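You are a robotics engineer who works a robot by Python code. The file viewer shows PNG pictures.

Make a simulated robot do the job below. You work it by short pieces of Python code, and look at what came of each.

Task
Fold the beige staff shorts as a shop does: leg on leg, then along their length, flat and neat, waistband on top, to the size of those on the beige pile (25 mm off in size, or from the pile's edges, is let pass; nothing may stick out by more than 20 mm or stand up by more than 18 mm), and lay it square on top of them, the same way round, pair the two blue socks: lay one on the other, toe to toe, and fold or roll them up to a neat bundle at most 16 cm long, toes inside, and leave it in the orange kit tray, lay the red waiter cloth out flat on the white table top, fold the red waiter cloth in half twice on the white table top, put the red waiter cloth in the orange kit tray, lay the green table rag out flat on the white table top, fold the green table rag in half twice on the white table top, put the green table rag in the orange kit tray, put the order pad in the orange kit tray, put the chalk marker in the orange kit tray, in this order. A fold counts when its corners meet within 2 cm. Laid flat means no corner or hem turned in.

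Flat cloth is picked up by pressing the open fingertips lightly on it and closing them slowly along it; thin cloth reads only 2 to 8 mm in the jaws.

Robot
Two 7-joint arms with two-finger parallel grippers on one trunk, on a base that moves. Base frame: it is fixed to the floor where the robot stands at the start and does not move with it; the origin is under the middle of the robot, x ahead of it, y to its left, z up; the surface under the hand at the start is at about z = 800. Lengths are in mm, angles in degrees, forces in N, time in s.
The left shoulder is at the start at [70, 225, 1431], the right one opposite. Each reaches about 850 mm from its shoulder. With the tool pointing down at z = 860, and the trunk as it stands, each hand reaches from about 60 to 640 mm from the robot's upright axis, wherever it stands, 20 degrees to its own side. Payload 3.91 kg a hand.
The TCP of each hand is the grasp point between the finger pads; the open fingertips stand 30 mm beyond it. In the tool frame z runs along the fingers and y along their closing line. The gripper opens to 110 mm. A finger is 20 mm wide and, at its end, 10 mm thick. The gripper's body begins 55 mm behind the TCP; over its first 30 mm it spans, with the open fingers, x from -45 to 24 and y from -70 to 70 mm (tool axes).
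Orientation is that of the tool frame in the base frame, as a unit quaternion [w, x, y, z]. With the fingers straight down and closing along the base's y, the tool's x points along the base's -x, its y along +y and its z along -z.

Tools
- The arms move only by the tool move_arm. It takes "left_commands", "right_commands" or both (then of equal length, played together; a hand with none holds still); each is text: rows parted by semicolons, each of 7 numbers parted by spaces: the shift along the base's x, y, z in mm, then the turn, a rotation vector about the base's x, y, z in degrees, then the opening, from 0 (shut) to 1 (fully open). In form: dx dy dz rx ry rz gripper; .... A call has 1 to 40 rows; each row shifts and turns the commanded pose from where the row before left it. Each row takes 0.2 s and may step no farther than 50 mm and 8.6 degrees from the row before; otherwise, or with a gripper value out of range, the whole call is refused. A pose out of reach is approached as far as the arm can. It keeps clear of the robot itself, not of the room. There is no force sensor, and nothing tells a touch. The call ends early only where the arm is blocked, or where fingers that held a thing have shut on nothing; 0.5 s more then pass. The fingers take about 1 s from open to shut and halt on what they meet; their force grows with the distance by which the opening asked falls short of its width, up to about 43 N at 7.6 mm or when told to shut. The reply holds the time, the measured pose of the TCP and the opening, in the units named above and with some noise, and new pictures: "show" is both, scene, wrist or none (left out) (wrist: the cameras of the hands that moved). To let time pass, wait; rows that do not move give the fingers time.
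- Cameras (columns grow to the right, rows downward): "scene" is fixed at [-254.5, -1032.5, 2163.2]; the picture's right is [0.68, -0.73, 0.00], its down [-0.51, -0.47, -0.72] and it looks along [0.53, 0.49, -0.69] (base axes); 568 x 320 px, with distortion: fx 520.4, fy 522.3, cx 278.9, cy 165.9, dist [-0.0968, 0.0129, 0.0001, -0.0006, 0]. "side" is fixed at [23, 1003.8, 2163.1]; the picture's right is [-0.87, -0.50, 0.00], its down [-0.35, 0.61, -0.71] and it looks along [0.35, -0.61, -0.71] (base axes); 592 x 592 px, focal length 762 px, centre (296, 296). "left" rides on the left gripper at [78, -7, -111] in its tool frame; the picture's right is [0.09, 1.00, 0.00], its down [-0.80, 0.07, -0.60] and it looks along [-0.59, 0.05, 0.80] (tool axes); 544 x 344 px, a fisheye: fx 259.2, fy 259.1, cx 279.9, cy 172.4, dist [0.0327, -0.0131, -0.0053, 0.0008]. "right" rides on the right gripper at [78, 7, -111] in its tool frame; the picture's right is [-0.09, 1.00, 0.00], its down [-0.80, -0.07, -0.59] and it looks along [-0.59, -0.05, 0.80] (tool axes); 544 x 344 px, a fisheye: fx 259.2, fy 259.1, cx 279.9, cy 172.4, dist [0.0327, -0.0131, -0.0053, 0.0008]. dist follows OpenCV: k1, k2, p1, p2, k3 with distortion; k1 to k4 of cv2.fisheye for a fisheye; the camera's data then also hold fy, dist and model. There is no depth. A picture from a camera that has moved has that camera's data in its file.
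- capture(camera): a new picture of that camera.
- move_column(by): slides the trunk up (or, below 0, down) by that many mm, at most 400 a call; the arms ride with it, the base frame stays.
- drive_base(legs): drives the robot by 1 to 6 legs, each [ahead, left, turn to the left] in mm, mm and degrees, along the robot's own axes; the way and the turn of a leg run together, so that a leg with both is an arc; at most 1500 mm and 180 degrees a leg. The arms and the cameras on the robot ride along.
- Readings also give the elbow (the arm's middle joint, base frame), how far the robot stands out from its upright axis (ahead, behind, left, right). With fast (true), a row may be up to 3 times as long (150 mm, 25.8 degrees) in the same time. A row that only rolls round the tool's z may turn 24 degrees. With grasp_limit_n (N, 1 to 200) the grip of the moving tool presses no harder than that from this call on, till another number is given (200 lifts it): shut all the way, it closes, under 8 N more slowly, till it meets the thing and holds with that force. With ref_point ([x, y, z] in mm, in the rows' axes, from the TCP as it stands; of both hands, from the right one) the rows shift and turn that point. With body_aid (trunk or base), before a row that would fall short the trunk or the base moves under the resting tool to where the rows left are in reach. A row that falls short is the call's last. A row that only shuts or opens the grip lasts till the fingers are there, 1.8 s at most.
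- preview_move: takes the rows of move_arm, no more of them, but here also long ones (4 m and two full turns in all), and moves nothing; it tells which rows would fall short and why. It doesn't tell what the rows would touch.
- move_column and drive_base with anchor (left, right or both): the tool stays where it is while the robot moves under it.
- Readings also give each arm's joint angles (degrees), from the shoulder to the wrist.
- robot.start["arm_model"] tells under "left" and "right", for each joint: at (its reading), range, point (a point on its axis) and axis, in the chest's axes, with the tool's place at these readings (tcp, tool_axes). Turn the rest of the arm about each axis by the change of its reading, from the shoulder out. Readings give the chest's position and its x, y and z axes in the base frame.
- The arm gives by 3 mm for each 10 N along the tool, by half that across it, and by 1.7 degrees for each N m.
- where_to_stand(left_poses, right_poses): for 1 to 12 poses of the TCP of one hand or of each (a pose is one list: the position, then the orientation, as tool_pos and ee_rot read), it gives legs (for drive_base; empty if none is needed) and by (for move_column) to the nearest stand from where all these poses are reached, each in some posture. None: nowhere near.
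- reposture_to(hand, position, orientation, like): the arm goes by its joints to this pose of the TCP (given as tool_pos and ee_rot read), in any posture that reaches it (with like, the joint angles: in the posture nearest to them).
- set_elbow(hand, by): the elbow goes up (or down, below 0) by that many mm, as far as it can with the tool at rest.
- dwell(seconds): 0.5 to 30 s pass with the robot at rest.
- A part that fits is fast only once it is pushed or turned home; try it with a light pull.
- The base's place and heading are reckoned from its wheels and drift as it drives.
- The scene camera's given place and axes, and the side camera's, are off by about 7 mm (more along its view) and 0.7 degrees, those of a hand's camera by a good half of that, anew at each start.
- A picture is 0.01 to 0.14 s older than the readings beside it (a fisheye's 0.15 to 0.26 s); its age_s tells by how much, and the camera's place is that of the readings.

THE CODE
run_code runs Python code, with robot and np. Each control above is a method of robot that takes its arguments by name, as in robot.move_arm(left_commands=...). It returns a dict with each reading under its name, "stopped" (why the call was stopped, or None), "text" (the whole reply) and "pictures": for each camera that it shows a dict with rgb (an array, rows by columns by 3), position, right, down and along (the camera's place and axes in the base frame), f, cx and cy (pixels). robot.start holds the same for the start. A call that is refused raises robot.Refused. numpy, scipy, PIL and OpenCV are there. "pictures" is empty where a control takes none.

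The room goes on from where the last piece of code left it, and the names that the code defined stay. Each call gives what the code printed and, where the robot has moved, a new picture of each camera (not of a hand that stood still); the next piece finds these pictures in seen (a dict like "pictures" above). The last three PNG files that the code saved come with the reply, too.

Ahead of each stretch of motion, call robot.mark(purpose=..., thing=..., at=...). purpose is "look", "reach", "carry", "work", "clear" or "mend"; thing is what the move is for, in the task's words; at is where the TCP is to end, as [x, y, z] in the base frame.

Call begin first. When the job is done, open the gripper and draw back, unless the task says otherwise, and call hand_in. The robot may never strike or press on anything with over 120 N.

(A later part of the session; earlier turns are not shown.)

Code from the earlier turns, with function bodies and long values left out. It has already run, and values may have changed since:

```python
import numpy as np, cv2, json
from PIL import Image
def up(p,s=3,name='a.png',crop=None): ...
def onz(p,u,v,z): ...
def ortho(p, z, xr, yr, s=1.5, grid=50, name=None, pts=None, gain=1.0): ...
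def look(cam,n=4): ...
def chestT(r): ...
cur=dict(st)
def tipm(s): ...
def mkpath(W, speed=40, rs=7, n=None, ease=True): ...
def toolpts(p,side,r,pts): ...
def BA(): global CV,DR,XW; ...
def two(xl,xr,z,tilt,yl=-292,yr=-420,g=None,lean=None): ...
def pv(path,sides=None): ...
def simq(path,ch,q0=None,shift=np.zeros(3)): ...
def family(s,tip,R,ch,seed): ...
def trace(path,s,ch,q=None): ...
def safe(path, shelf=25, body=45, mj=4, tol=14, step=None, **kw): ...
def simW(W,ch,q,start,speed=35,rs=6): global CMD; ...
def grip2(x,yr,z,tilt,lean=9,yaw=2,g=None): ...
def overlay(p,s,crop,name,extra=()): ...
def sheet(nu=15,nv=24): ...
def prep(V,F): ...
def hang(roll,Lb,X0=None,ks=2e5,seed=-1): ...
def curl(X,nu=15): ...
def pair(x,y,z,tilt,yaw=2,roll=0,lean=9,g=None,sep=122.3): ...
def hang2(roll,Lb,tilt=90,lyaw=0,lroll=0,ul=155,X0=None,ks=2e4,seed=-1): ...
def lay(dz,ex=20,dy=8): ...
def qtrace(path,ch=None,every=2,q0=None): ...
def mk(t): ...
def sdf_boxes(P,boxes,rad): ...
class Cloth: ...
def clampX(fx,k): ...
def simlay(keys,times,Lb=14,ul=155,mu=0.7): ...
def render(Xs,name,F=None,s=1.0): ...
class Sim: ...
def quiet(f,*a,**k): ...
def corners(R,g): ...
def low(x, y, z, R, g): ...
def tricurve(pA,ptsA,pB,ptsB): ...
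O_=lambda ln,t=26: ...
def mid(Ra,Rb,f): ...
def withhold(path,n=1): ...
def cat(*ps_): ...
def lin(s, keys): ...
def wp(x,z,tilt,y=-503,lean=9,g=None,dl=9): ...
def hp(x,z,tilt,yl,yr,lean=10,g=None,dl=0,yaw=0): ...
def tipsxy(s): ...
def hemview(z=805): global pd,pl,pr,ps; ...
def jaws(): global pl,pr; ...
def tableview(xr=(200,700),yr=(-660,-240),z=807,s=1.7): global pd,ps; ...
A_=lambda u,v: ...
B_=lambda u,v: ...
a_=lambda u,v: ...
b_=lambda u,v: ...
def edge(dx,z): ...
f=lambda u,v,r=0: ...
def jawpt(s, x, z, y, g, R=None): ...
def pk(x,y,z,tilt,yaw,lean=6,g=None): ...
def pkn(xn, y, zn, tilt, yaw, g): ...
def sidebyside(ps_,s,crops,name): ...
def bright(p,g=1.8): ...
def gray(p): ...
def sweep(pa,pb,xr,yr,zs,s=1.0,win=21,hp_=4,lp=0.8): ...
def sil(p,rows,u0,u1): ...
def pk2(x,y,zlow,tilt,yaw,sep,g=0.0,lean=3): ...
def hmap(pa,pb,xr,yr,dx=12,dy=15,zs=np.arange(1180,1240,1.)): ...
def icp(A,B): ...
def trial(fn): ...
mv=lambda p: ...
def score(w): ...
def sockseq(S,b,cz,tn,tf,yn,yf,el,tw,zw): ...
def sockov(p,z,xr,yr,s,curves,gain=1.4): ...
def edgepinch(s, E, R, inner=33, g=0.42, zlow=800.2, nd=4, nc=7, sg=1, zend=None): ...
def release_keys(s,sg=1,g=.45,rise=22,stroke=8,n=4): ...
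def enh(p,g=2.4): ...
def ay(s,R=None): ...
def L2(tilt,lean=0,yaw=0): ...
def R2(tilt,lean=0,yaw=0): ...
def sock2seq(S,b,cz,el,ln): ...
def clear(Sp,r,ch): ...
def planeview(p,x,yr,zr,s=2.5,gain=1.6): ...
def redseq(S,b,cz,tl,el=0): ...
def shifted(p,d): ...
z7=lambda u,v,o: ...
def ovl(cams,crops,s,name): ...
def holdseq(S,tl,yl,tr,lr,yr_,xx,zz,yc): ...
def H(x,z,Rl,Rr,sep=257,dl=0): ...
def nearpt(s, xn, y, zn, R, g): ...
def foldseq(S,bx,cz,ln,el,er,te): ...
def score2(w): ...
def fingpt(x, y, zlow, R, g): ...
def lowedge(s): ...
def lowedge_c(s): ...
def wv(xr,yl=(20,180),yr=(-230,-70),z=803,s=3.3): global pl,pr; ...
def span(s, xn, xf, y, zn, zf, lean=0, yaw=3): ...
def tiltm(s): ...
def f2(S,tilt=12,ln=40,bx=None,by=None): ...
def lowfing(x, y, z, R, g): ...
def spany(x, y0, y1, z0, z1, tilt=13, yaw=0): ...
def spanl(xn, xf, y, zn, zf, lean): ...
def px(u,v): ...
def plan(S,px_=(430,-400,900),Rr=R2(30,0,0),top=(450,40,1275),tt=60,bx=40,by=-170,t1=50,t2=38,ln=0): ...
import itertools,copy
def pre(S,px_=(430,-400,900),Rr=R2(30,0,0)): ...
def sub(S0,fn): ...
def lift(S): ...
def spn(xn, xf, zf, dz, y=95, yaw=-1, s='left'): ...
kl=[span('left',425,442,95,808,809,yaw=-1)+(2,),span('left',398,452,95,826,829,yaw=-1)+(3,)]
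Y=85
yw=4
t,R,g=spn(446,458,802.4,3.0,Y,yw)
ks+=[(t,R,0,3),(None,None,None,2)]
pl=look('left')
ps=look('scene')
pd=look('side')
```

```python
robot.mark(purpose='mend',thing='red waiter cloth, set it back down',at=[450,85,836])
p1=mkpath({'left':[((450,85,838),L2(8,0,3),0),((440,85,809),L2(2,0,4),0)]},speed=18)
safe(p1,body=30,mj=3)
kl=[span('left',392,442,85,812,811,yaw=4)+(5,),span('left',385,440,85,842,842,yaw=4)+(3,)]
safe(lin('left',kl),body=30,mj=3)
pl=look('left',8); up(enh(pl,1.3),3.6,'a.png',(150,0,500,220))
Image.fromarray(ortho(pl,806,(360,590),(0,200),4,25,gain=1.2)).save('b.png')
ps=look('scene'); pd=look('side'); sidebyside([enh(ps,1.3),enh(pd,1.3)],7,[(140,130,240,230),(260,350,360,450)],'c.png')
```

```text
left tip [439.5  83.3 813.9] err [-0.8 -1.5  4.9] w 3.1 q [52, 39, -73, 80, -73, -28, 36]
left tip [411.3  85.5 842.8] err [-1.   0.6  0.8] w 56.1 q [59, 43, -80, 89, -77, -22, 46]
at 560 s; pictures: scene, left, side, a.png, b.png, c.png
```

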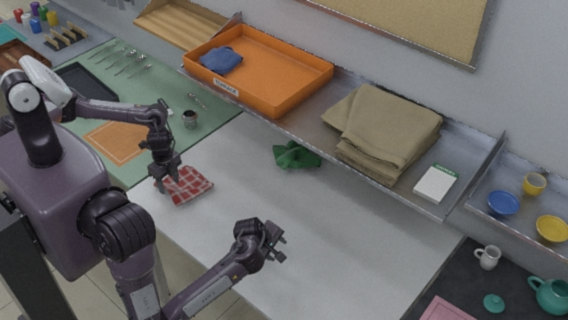

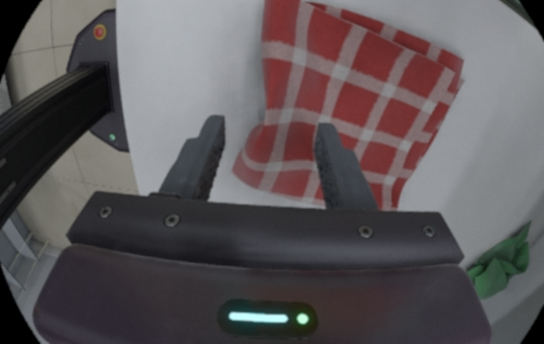

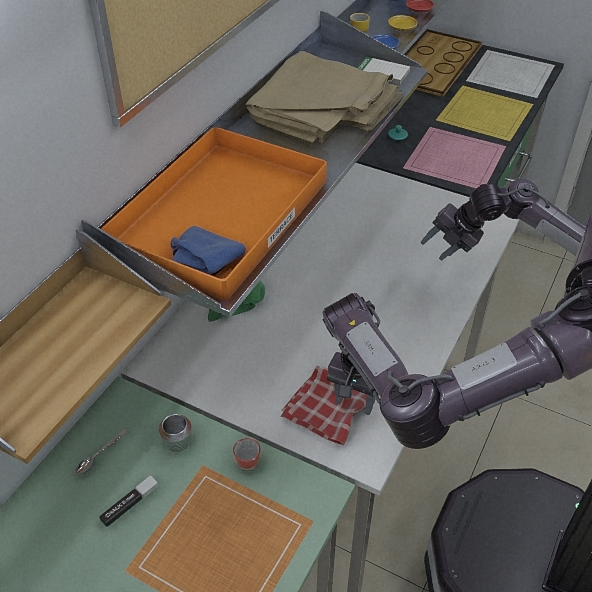

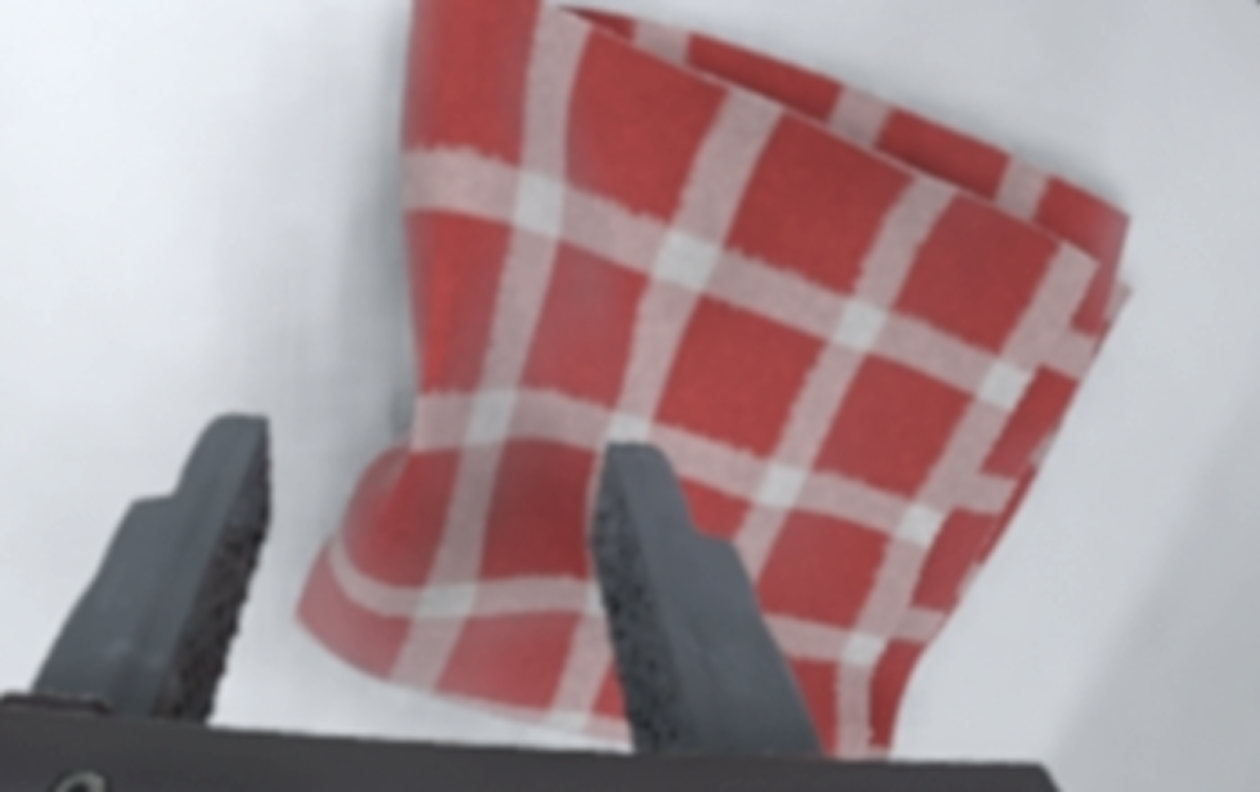

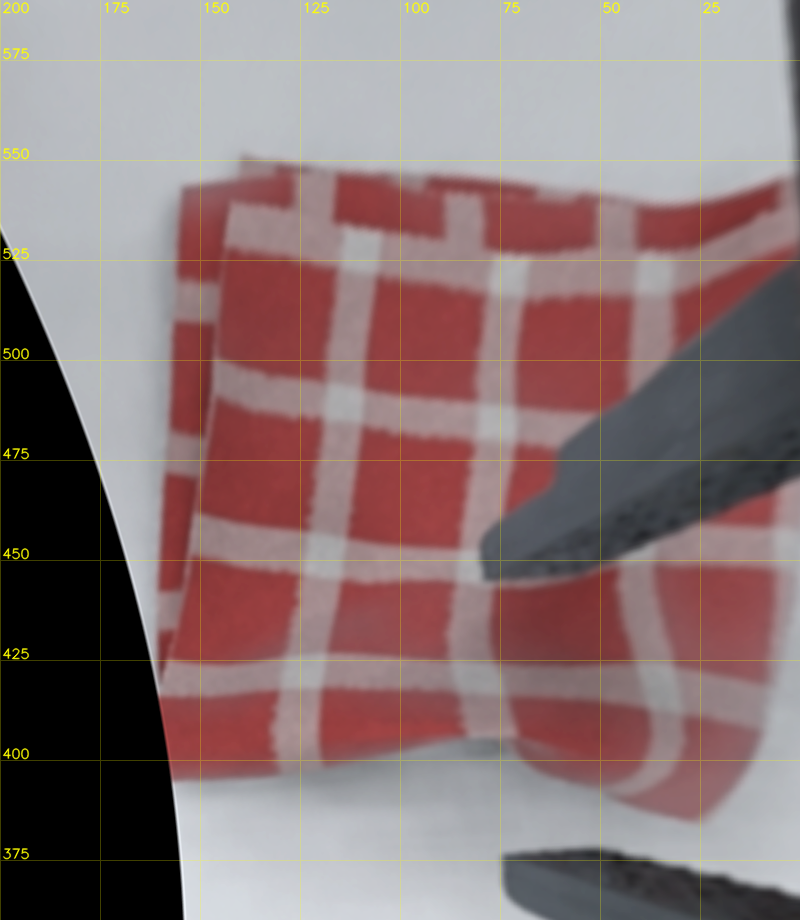

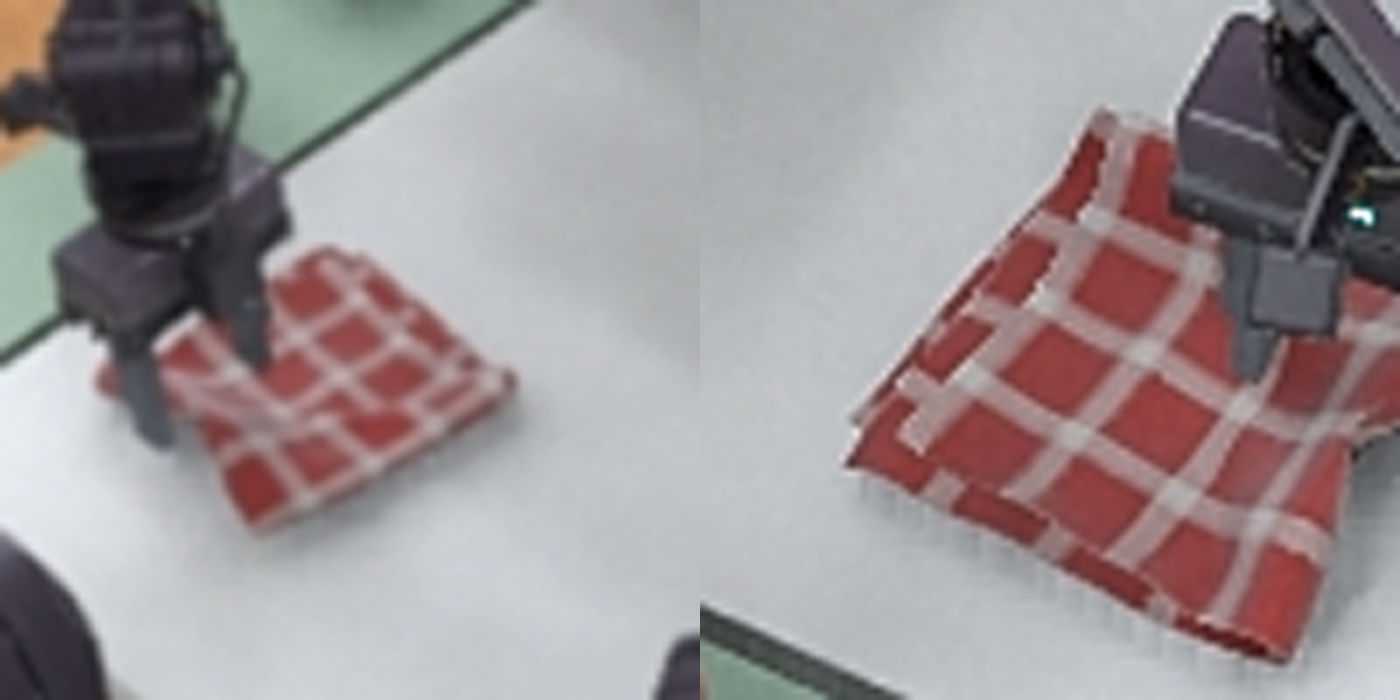

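```python
b=cur['robot x, y, heading']; print(b); print({k:cur[k] for k in cur if 'stand' in k or 'ahead' in k or 'behind' in k})
S0=Sim(); S0.rep=lambda *a:None
res=[]
for bx,by,dz,tl_,yw in itertools.product((-50,-120,-200,-280),(-120,-40),(0,-60,60),(70,82),(0,-20)):
    def fn(S):
        S.arms({'left':[((480,85,830),L2(15,0,0),.3),((340,85,806),L2(25,0,0),.3),((335,85,860),L2(30,0,0),.3)]},'drag')
        if dz: S.col(dz,anchor=('left',))
        if bx!=-50 or by!=-120: S.drive(bx,by,0,anchor=('left',))
        S.arms({'left':[((260,85,860),L2(50,0,yw/2),.4),((225,85,815),L2(tl_,0,yw),.45),((285,85,803),L2(tl_,0,yw),.45)]},'grip')
    w,log,S=sub(S0,fn); res.append((min(w['mj'],15),min(w['body'],60),w['err'],bx,by,dz,tl_,yw,[ (t,o['left'][1]) for t,o in log],log[-1][1]['left'][3]))
for r in sorted(res,reverse=True)[:14]: print(r)
```

```text
[-50.4, -119.8, -0.1]
{'stands out': [540.0, 260.0, 490.0, 390.0]}
(10, 60, 0, -120, -120, 0, 70, -20, [('drag', 10), ('drive', 19), ('grip', 10)], [31, 52, -120, 91, 66, -12, -31])
(10, 60, 0, -200, -120, 60, 70, -20, [('drag', 10), ('col', 18), ('drive', 29), ('grip', 20)], [32, 40, -117, 66, 58, -11, -15])
(10, 60, 0, -200, -120, 0, 70, -20, [('drag', 10), ('drive', 20), ('grip', 23)], [36, 50, -114, 85, 54, -12, -24])
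(10, 60, 0, -200, -120, -60, 82, -20, [('drag', 10), ('col', 10), ('drive', 12), ('grip', 13)], [31, 52, -108, 88, 65, -5, -29])
(10, 60, 0, -200, -120, -60, 70, -20, [('drag', 10), ('col', 10), ('drive', 12), ('grip', 18)], [37, 60, -108, 100, 49, -14, -30])
(10, 60, 0, -280, -40, 60, 82, -20, [('drag', 10), ('col', 18), ('drive', 31), ('grip', 13)], [29, 12, -123, 25, 63, -13, 3])
(10, 60, 0, -280, -40, 60, 70, -20, [('drag', 10), ('col', 18), ('drive', 31), ('grip', 20)], [41, 25, -123, 55, 50, -20, -5])
(10, 60, 0, -280, -40, 0, 82, -20, [('drag', 10), ('drive', 21), ('grip', 12)], [41, 26, -125, 57, 65, -20, -11])
(10, 60, 0, -280, -40, 0, 70, -20, [('drag', 10), ('drive', 21), ('grip', 19)], [50, 34, -124, 74, 49, -25, -12])
(10, 60, 0, -280, -40, -60, 82, -20, [('drag', 10), ('col', 10), ('drive', 14), ('grip', 13)], [49, 35, -124, 77, 63, -22, -19])
(10, 60, 0, -280, -40, -60, 70, -20, [('drag', 10), ('col', 10), ('drive', 14), ('grip', 21)], [55, 42, -122, 89, 46, -28, -18])
(10, 60, 0, -280, -120, 60, 82, -20, [('drag', 10), ('col', 18), ('drive', 30), ('grip', 17)], [25, 18, -105, 23, 62, 5, 0])
(10, 60, 0, -280, -120, 60, 70, 0, [('drag', 10), ('col', 18), ('drive', 30), ('grip', 22)], [38, 27, -117, 57, 53, -35, -4])
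(10, 60, 0, -280, -120, 60, 70, -20, [('drag', 10), ('col', 18), ('drive', 30), ('grip', 31)], [36, 34, -111, 55, 48, -6, -9])
at 560 s; pictures: none, as the robot has not moved
```

```python
for tl_,yw,x in((50,-10,350),(58,-10,350),(58,-20,350),(65,-20,350)):
    path=mkpath({'left':[((380,88,848),L2(tl_/2,0,yw/2),.5),((x,95,832),L2(tl_,0,yw),.5)]},speed=25,rs=8)
    print(tl_,yw,x,simq(path,chestT(cur)),pv(path)[:60])
```

```text
50 -10 350 {'left': ([143, 43, 418, 99], 9, 0, [35, 66, -110, 115, 43, -36, -30])} every row is in reach
58 -10 350 {'left': ([145, 32, 420, 99], 10, 0, [32, 61, -113, 110, 57, -30, -36])} every row is in reach
58 -20 350 {'left': ([143, 29, 418, 99], 10, 0, [30, 67, -107, 110, 46, -18, -35])} every row is in reach
65 -20 350 {'left': ([143, 20, 418, 99], 10, 0, [27, 63, -110, 104, 56, -12, -36])} every row is in reach
at 560 s; pictures: scene, side
```

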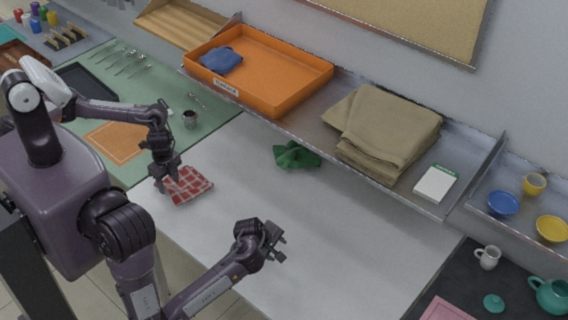

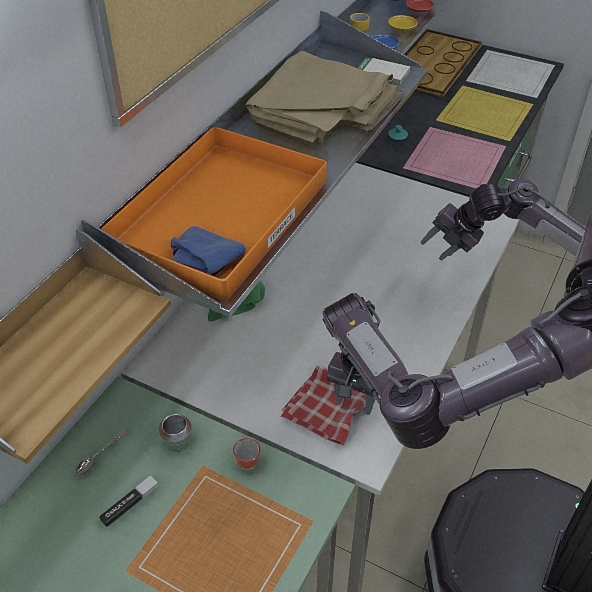

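```python
pl=look('left',6); im=pl['rgb'].astype(float).mean(2)
for v in(20,60,100,140,170):
    row=im[v,95:160]; u=95+np.argmax(np.convolve(row,[1,1,0,-1,-1],'same')[3:-3])+3; print(v,u,onz(pl,u,v,800).round(1))
yw=-7
k1=[span('left',440,490,95,850,852,yaw=-3)+(3,),span('left',490,537,115,832,832,yaw=yw)+(3,),span('left',490,537,115,801.4,800.5,yaw=yw)+(3,),(None,None,None,1),span('left',498,537,114.5,801.4,800.5,yaw=yw)+(3,),(None,None,None,1),span('left',497,537,114,826,826,yaw=yw)+(2,)]
path=lin('left',k1); print(simq(path,chestT(cur)))
robot.mark(purpose='mend',thing='red waiter cloth, even its layers',at=[517,114,833])
safe(path,body=30,mj=3)
pl=look('left',8); up(enh(pl,1.3),3.2,'a.png',(60,0,440,220))
Image.fromarray(ortho(pl,806,(360,590),(0,200),4,25,gain=1.2)).save('b.png')
```

```text
20 116 [289.4 140.8 800. ]
60 117 [288.9 110.1 800. ]
100 121 [289.   77.1 800. ]
140 127 [289.   39.8 800. ]
170 133 [289.    7.3 800. ]
{'left': ([33, 74, 301, 99], 7, 0, [66, 29, -84, 54, -73, -14, 15])}
left tip [516.4 113.9 826.2] err [-0.5 -0.1  0.2] w 39.1 q [67, 30, -87, 56, -72, -12, 17]
at 563 s; pictures: scene, left, side, a.png, b.png
```

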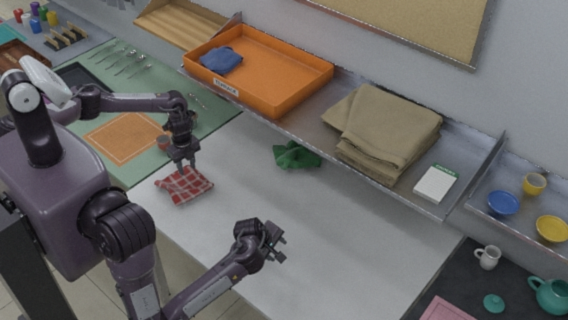

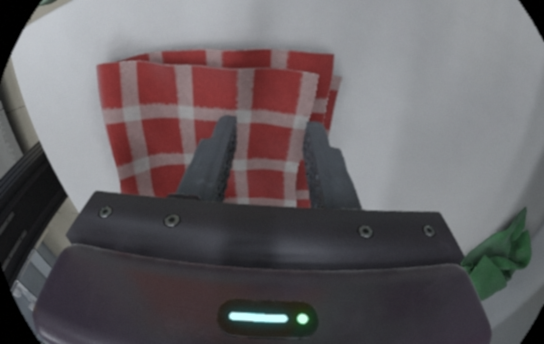

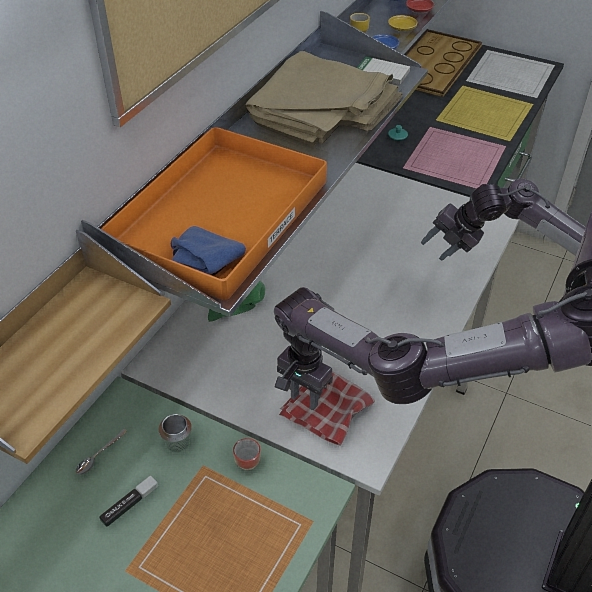

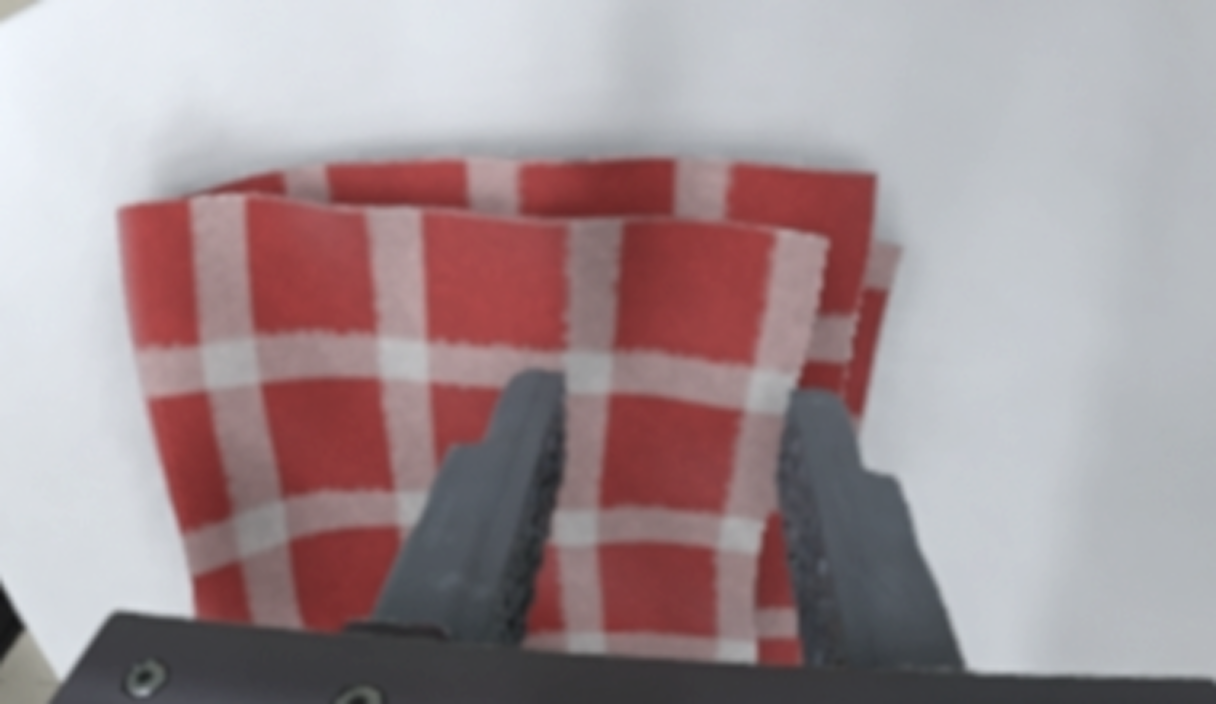

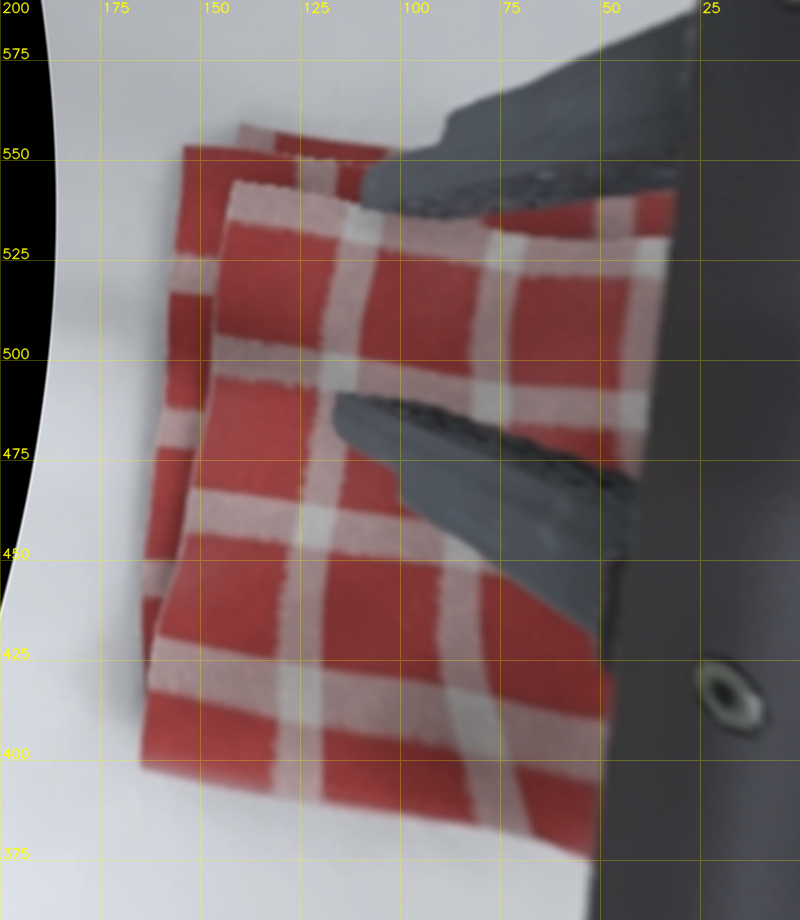

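```python
yw=0
k1=[span('left',500,548.5,118,815,814,yaw=yw)+(2,),span('left',500,548.5,118,801.8,800.1,yaw=yw)+(2,),(None,None,None,1),span('left',508,548.5,118,801.7,800.1,yaw=yw)+(3,),(None,None,None,1)]
path=lin('left',k1); print(simq(path,chestT(cur)))
safe(path,body=30,mj=3,shelf=20); print(tiltm('left'))
pl=look('left',8); up(enh(pl,1.3),3.2,'a.png',(60,0,440,220))
Image.fromarray(ortho(pl,806,(360,590),(0,200),4,25,gain=1.2)).save('b.png')
```

```text
{'left': ([25, 74, 287, 99], 12, 0, [66, 21, -88, 38, -71, -8, 16])}
left tip [528.2 117.4 804. ] err [-0.1 -0.6  3.1] w 39.1 q [66, 23, -87, 42, -71, -9, 17]
(-2.03, array([508.7, 117.4, 804.7]), array([547.8, 117.3, 803.3]))
at 565 s; pictures: scene, left, side, a.png, b.png
```

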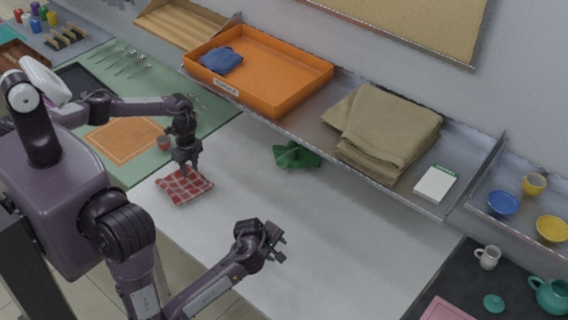

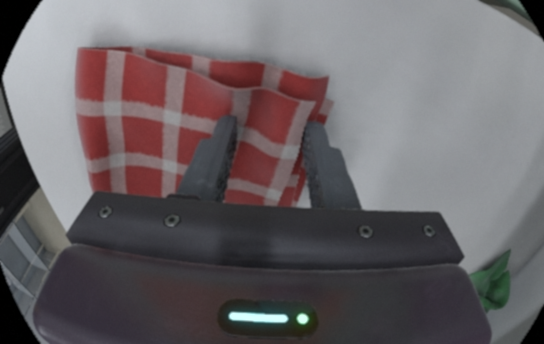

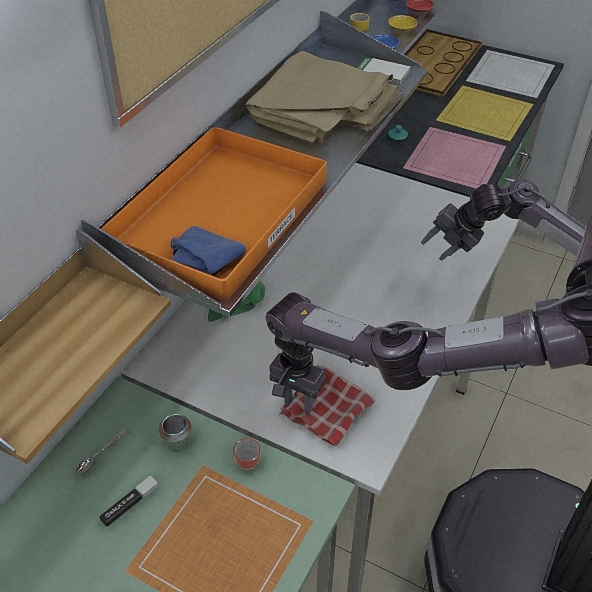

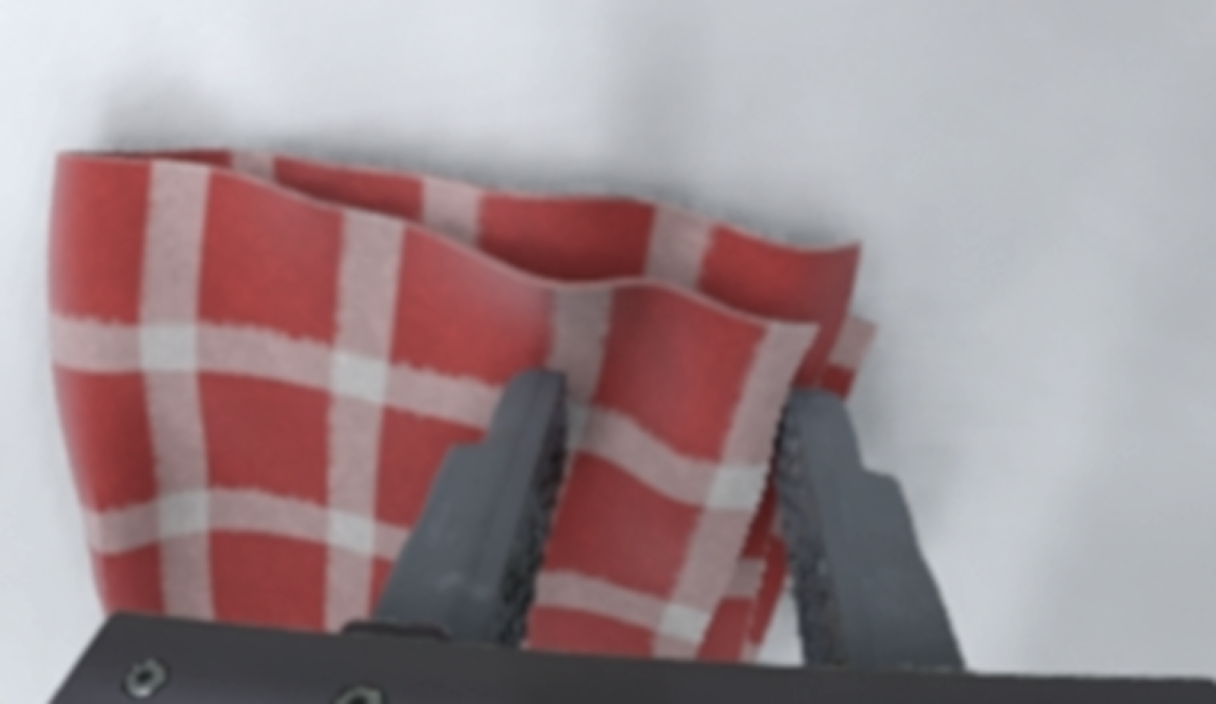

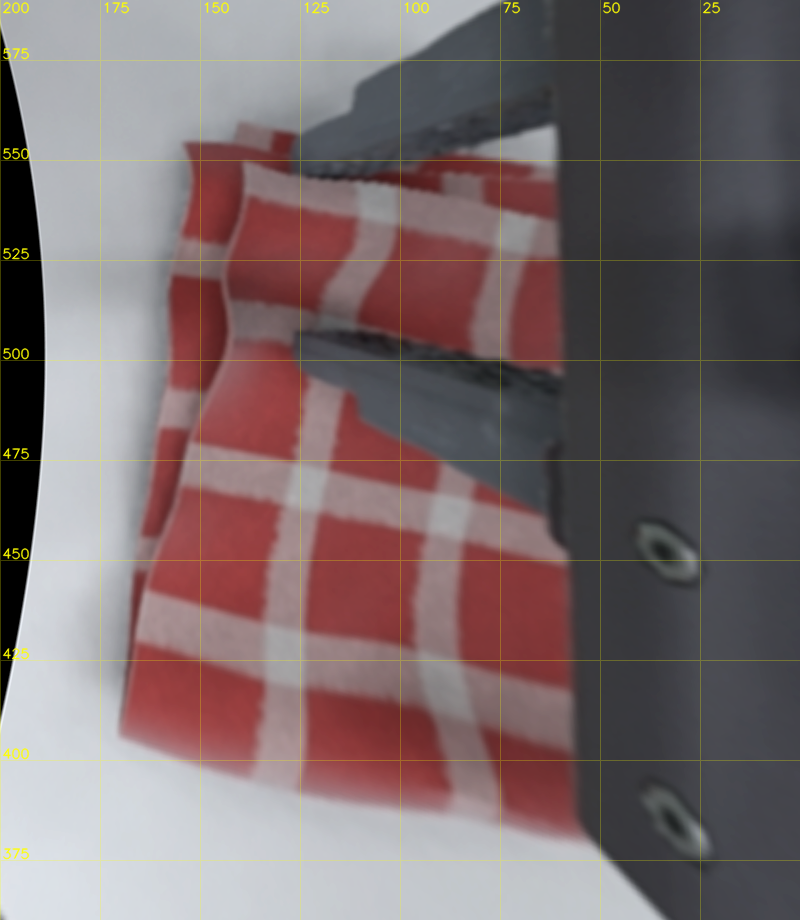

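```python
W={'left':[span('left',508,548,117,826,826,yaw=-2),span('left',462,500,84,836,836,yaw=-8)]}
robot.mark(purpose='mend',thing='red waiter cloth, flatten its near edge',at=[445,84,833])
safe(mkpath(W,speed=22),body=30,mj=3,shelf=20)
pl=look('left',8); up(enh(pl,1.3),3.2,'a.png',(90,0,470,220))
Image.fromarray(ortho(pl,806,(360,590),(0,200),4,25,gain=1.2)).save('b.png')
ps=look('scene'); pd=look('side'); sidebyside([enh(ps,1.3),enh(pd,1.3)],7,[(140,130,240,230),(275,355,375,455)],'c.png')
```

```text
left tip [480.2  83.7 836.1] err [-0.8 -0.4  0.1] w 39.1 q [66, 34, -87, 70, -73, -15, 26]
at 567 s; pictures: scene, left, side, a.png, b.png, c.png
```

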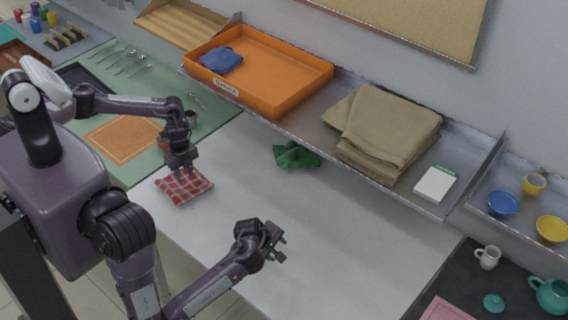

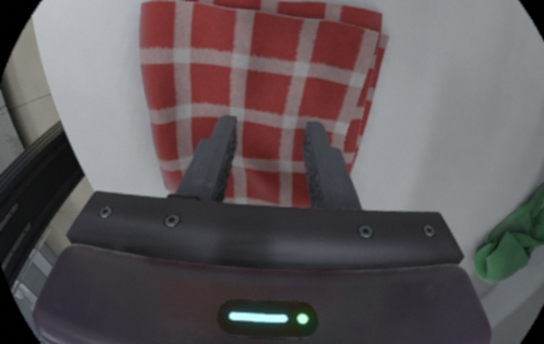

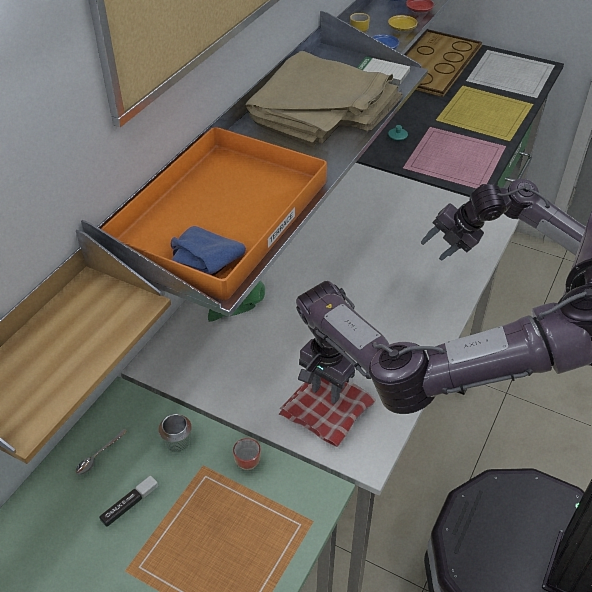

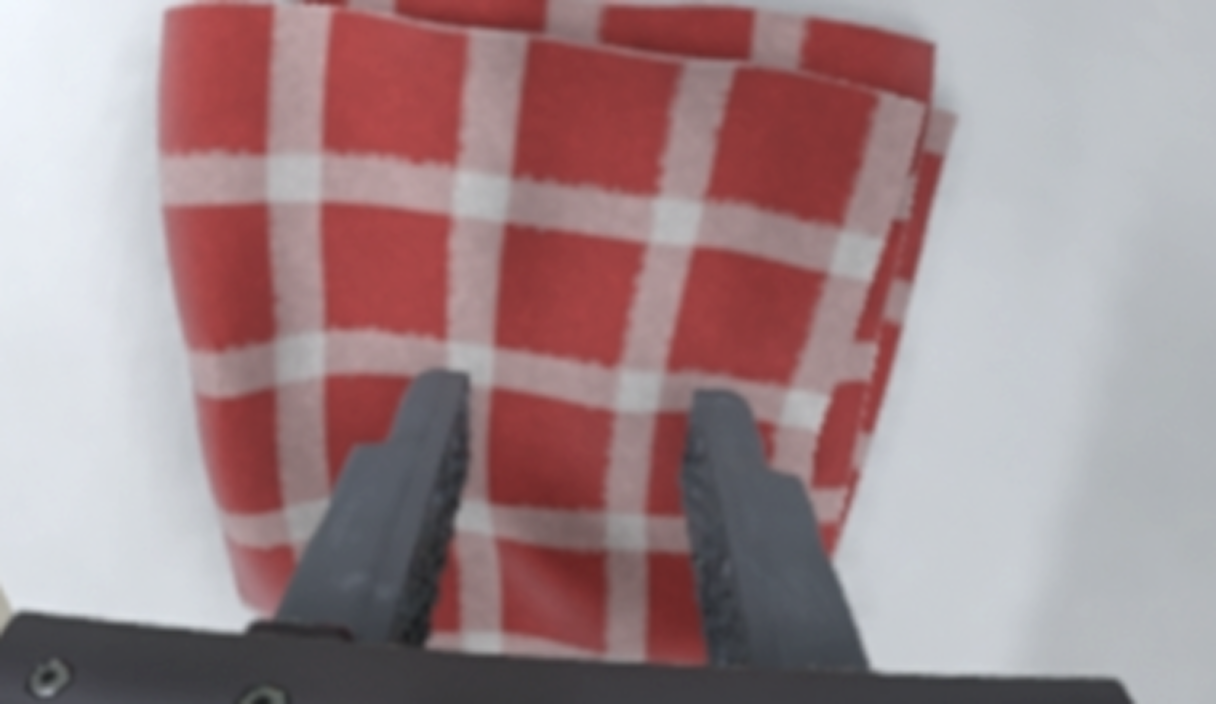

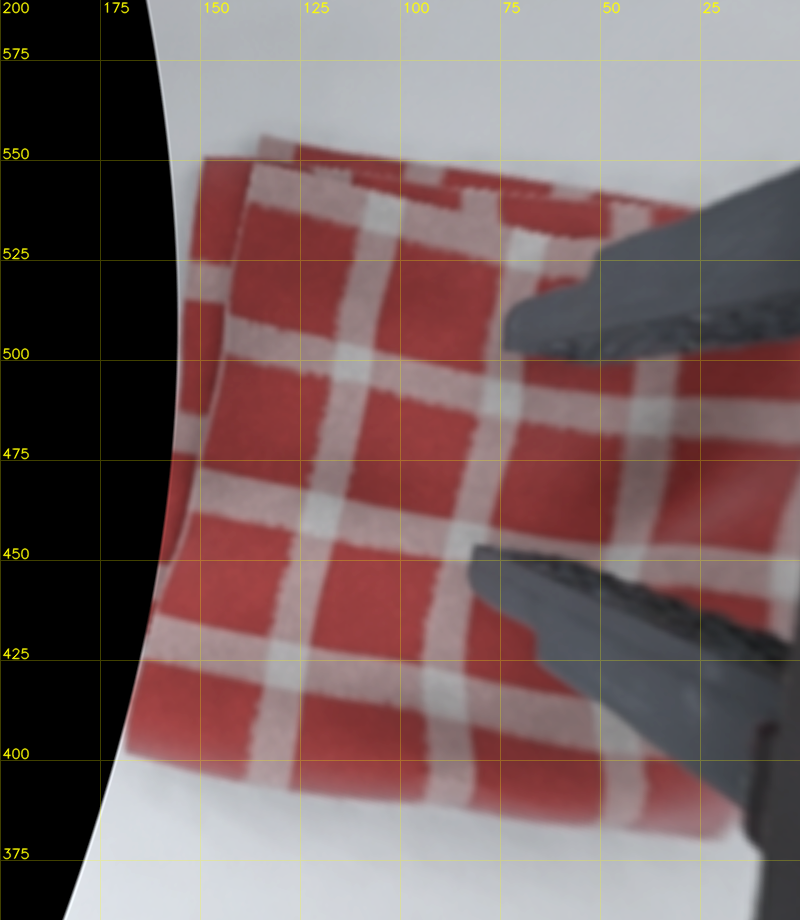

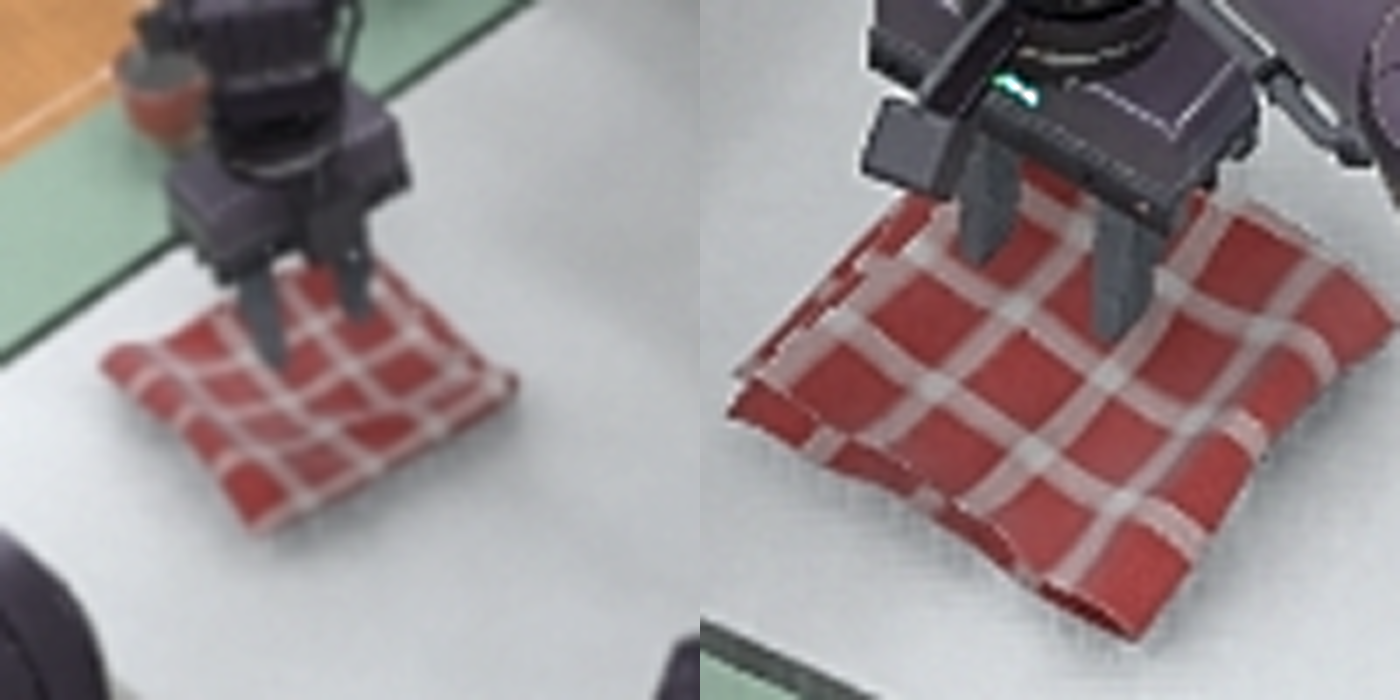

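```python
def along(xf,yf,sep,yaw,zn,zf):
    a=np.array([np.cos(np.radians(yaw)),np.sin(np.radians(yaw))]); c=np.array([xf,yf])-a*sep/2
    return (np.array([c[0],c[1],(zn+zf)/2]),L2(np.degrees(np.arctan2(zf-zn,sep)),0,yaw),sep/110)
kiron=[along(498,76,36,-9,803.4,802.2)+(3,),along(498,76,60,-9,804.2,802.2)+(3,),along(498,76,88,-9,804.2,802.2)+(3,)]
kdrag=[along(470,78,88,-7,804,802.2)+(2,),along(410,82,88,-2,804,802.2)+(3,)]
path=lin('left',kiron+kdrag); print(simq(path,chestT(cur)))
path2=lin('left',kiron+kdrag+[along(356,82,88,0,804,802.2)+(3,)]); print(simq(path2,chestT(cur)))
S0=Sim(); S0.rep=lambda *a:None
res=[]
for bx,tl_,yw in itertools.product((-105,-130,-160),(65,72,80),(0,-12,-25)):
    def fn(S):
        S.arms({'left':[along(498,76,88,-9,804.2,802.2),along(356-(bx+50),82,88,0,804,802.2)]},'drag')
        S.drive(bx,-120,0)
        S.arms({'left':[((310,82,850),L2(6,0,0),.7),((265,84,865),L2(tl_*.5,0,yw/2),.6),((215,88,822),L2(tl_,0,yw),.55),((283,82,806),L2(tl_,0,yw),.55)]},'grip')
        S.arms({'left':[((290,82,840),L2(tl_,0,yw),0),((330,82,950),L2(tl_-8,0,yw),0)]},'lift')
    w,log,S=sub(S0,fn); res.append((min(w['mj'],15),min(w['body'],60),w['err'],bx,tl_,yw,[ (t,o['left'][1]) for t,o in log],log[-2][1]['left'][3]))
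for r in sorted(res,reverse=True)[:14]: print(r)
```

```text
{'left': ([62, 76, 338, 99], 11, 0, [57, 45, -87, 92, -70, -23, 41])}
{'left': ([62, 76, 338, 99], 11, 0, [53, 50, -88, 103, -69, -28, 48])}
(11, 60, 0, -105, 72, -25, [('drag', 11), ('drive', 14), ('grip', 11), ('lift', 18)], [25, 55, -114, 91, 64, -3, -33])
(11, 60, 0, -105, 65, -25, [('drag', 11), ('drive', 14), ('grip', 12), ('lift', 14)], [28, 60, -113, 98, 55, -8, -35])
(11, 60, 0, -130, 72, -25, [('drag', 11), ('drive', 14), ('grip', 12), ('lift', 20)], [27, 54, -112, 89, 61, -3, -31])
(11, 60, 0, -130, 65, -25, [('drag', 11), ('drive', 14), ('grip', 12), ('lift', 18)], [30, 59, -111, 97, 52, -9, -33])
(11, 60, 0, -160, 72, -25, [('drag', 11), ('drive', 13), ('grip', 12), ('lift', 24)], [30, 53, -111, 87, 57, -4, -29])
(11, 60, 0, -160, 65, -12, [('drag', 11), ('drive', 13), ('grip', 12), ('lift', 19)], [34, 51, -116, 95, 60, -25, -30])
(11, 60, 0, -160, 65, -25, [('drag', 11), ('drive', 13), ('grip', 12), ('lift', 22)], [33, 58, -110, 94, 47, -9, -30])
(9, 60, 0, -160, 80, -25, [('drag', 11), ('drive', 13), ('grip', 9), ('lift', 17)], [26, 47, -110, 77, 67, 2, -25])
(8, 60, 0, -130, 65, -12, [('drag', 11), ('drive', 14), ('grip', 8), ('lift', 15)], [31, 52, -117, 97, 65, -24, -33])
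(5, 60, 0, -130, 80, -25, [('drag', 11), ('drive', 14), ('grip', 5), ('lift', 13)], [23, 48, -112, 79, 70, 2, -28])
(5, 60, 0, -160, 72, -12, [('drag', 11), ('drive', 13), ('grip', 5), ('lift', 15)], [31, 47, -117, 87, 69, -21, -30])
(4, 60, 0, -105, 65, -12, [('drag', 11), ('drive', 14), ('grip', 4), ('lift', 13)], [29, 52, -119, 98, 69, -23, -35])
(2, 60, 0, -105, 80, -25, [('drag', 11), ('drive', 14), ('grip', 2), ('lift', 10)], [21, 49, -113, 80, 74, 2, -29])
(1, 60, 0, -130, 72, -12, [('drag', 11), ('drive', 14), ('grip', 1), ('lift', 10)], [28, 47, -118, 89, 73, -20, -33])
at 567 s; pictures: none, as the robot has not moved
```

```python
kdrag=[along(475,76,88,-10,804,802.2)+(2,),along(410,72,88,-14,804,802.2)+(3,),along(362,68,88,-17,804,802.2)+(3,),along(351,67,88,-17,804,802.2)+(1,),along(350,67,88,-17,822,820)+(1,),along(335,70,76,-18,852,845)+(2,)]
path=lin('left',kiron+kdrag); print(simq(path,chestT(cur)))
robot.mark(purpose='carry',thing='red waiter cloth, slide it to the table edge to clamp it flat',at=[308,80,833])
safe(path,body=30,mj=3)
pl=look('left',8); up(enh(pl,1.3),3.2,'a.png',(90,0,470,220))
Image.fromarray(ortho(pl,806,(210,440),(-20,180),4,25,gain=1.2)).save('b.png')
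```

```text
{'left': ([62, 76, 338, 99], 5, 0, [60, 50, -89, 109, -79, -22, 39])}
left tip [298.   81.6 848.6] err [-0.7  0.   0.1] w 75.6 q [63, 50, -93, 110, -77, -21, 40]
at 572 s; pictures: scene, left, side, a.png, b.png
```

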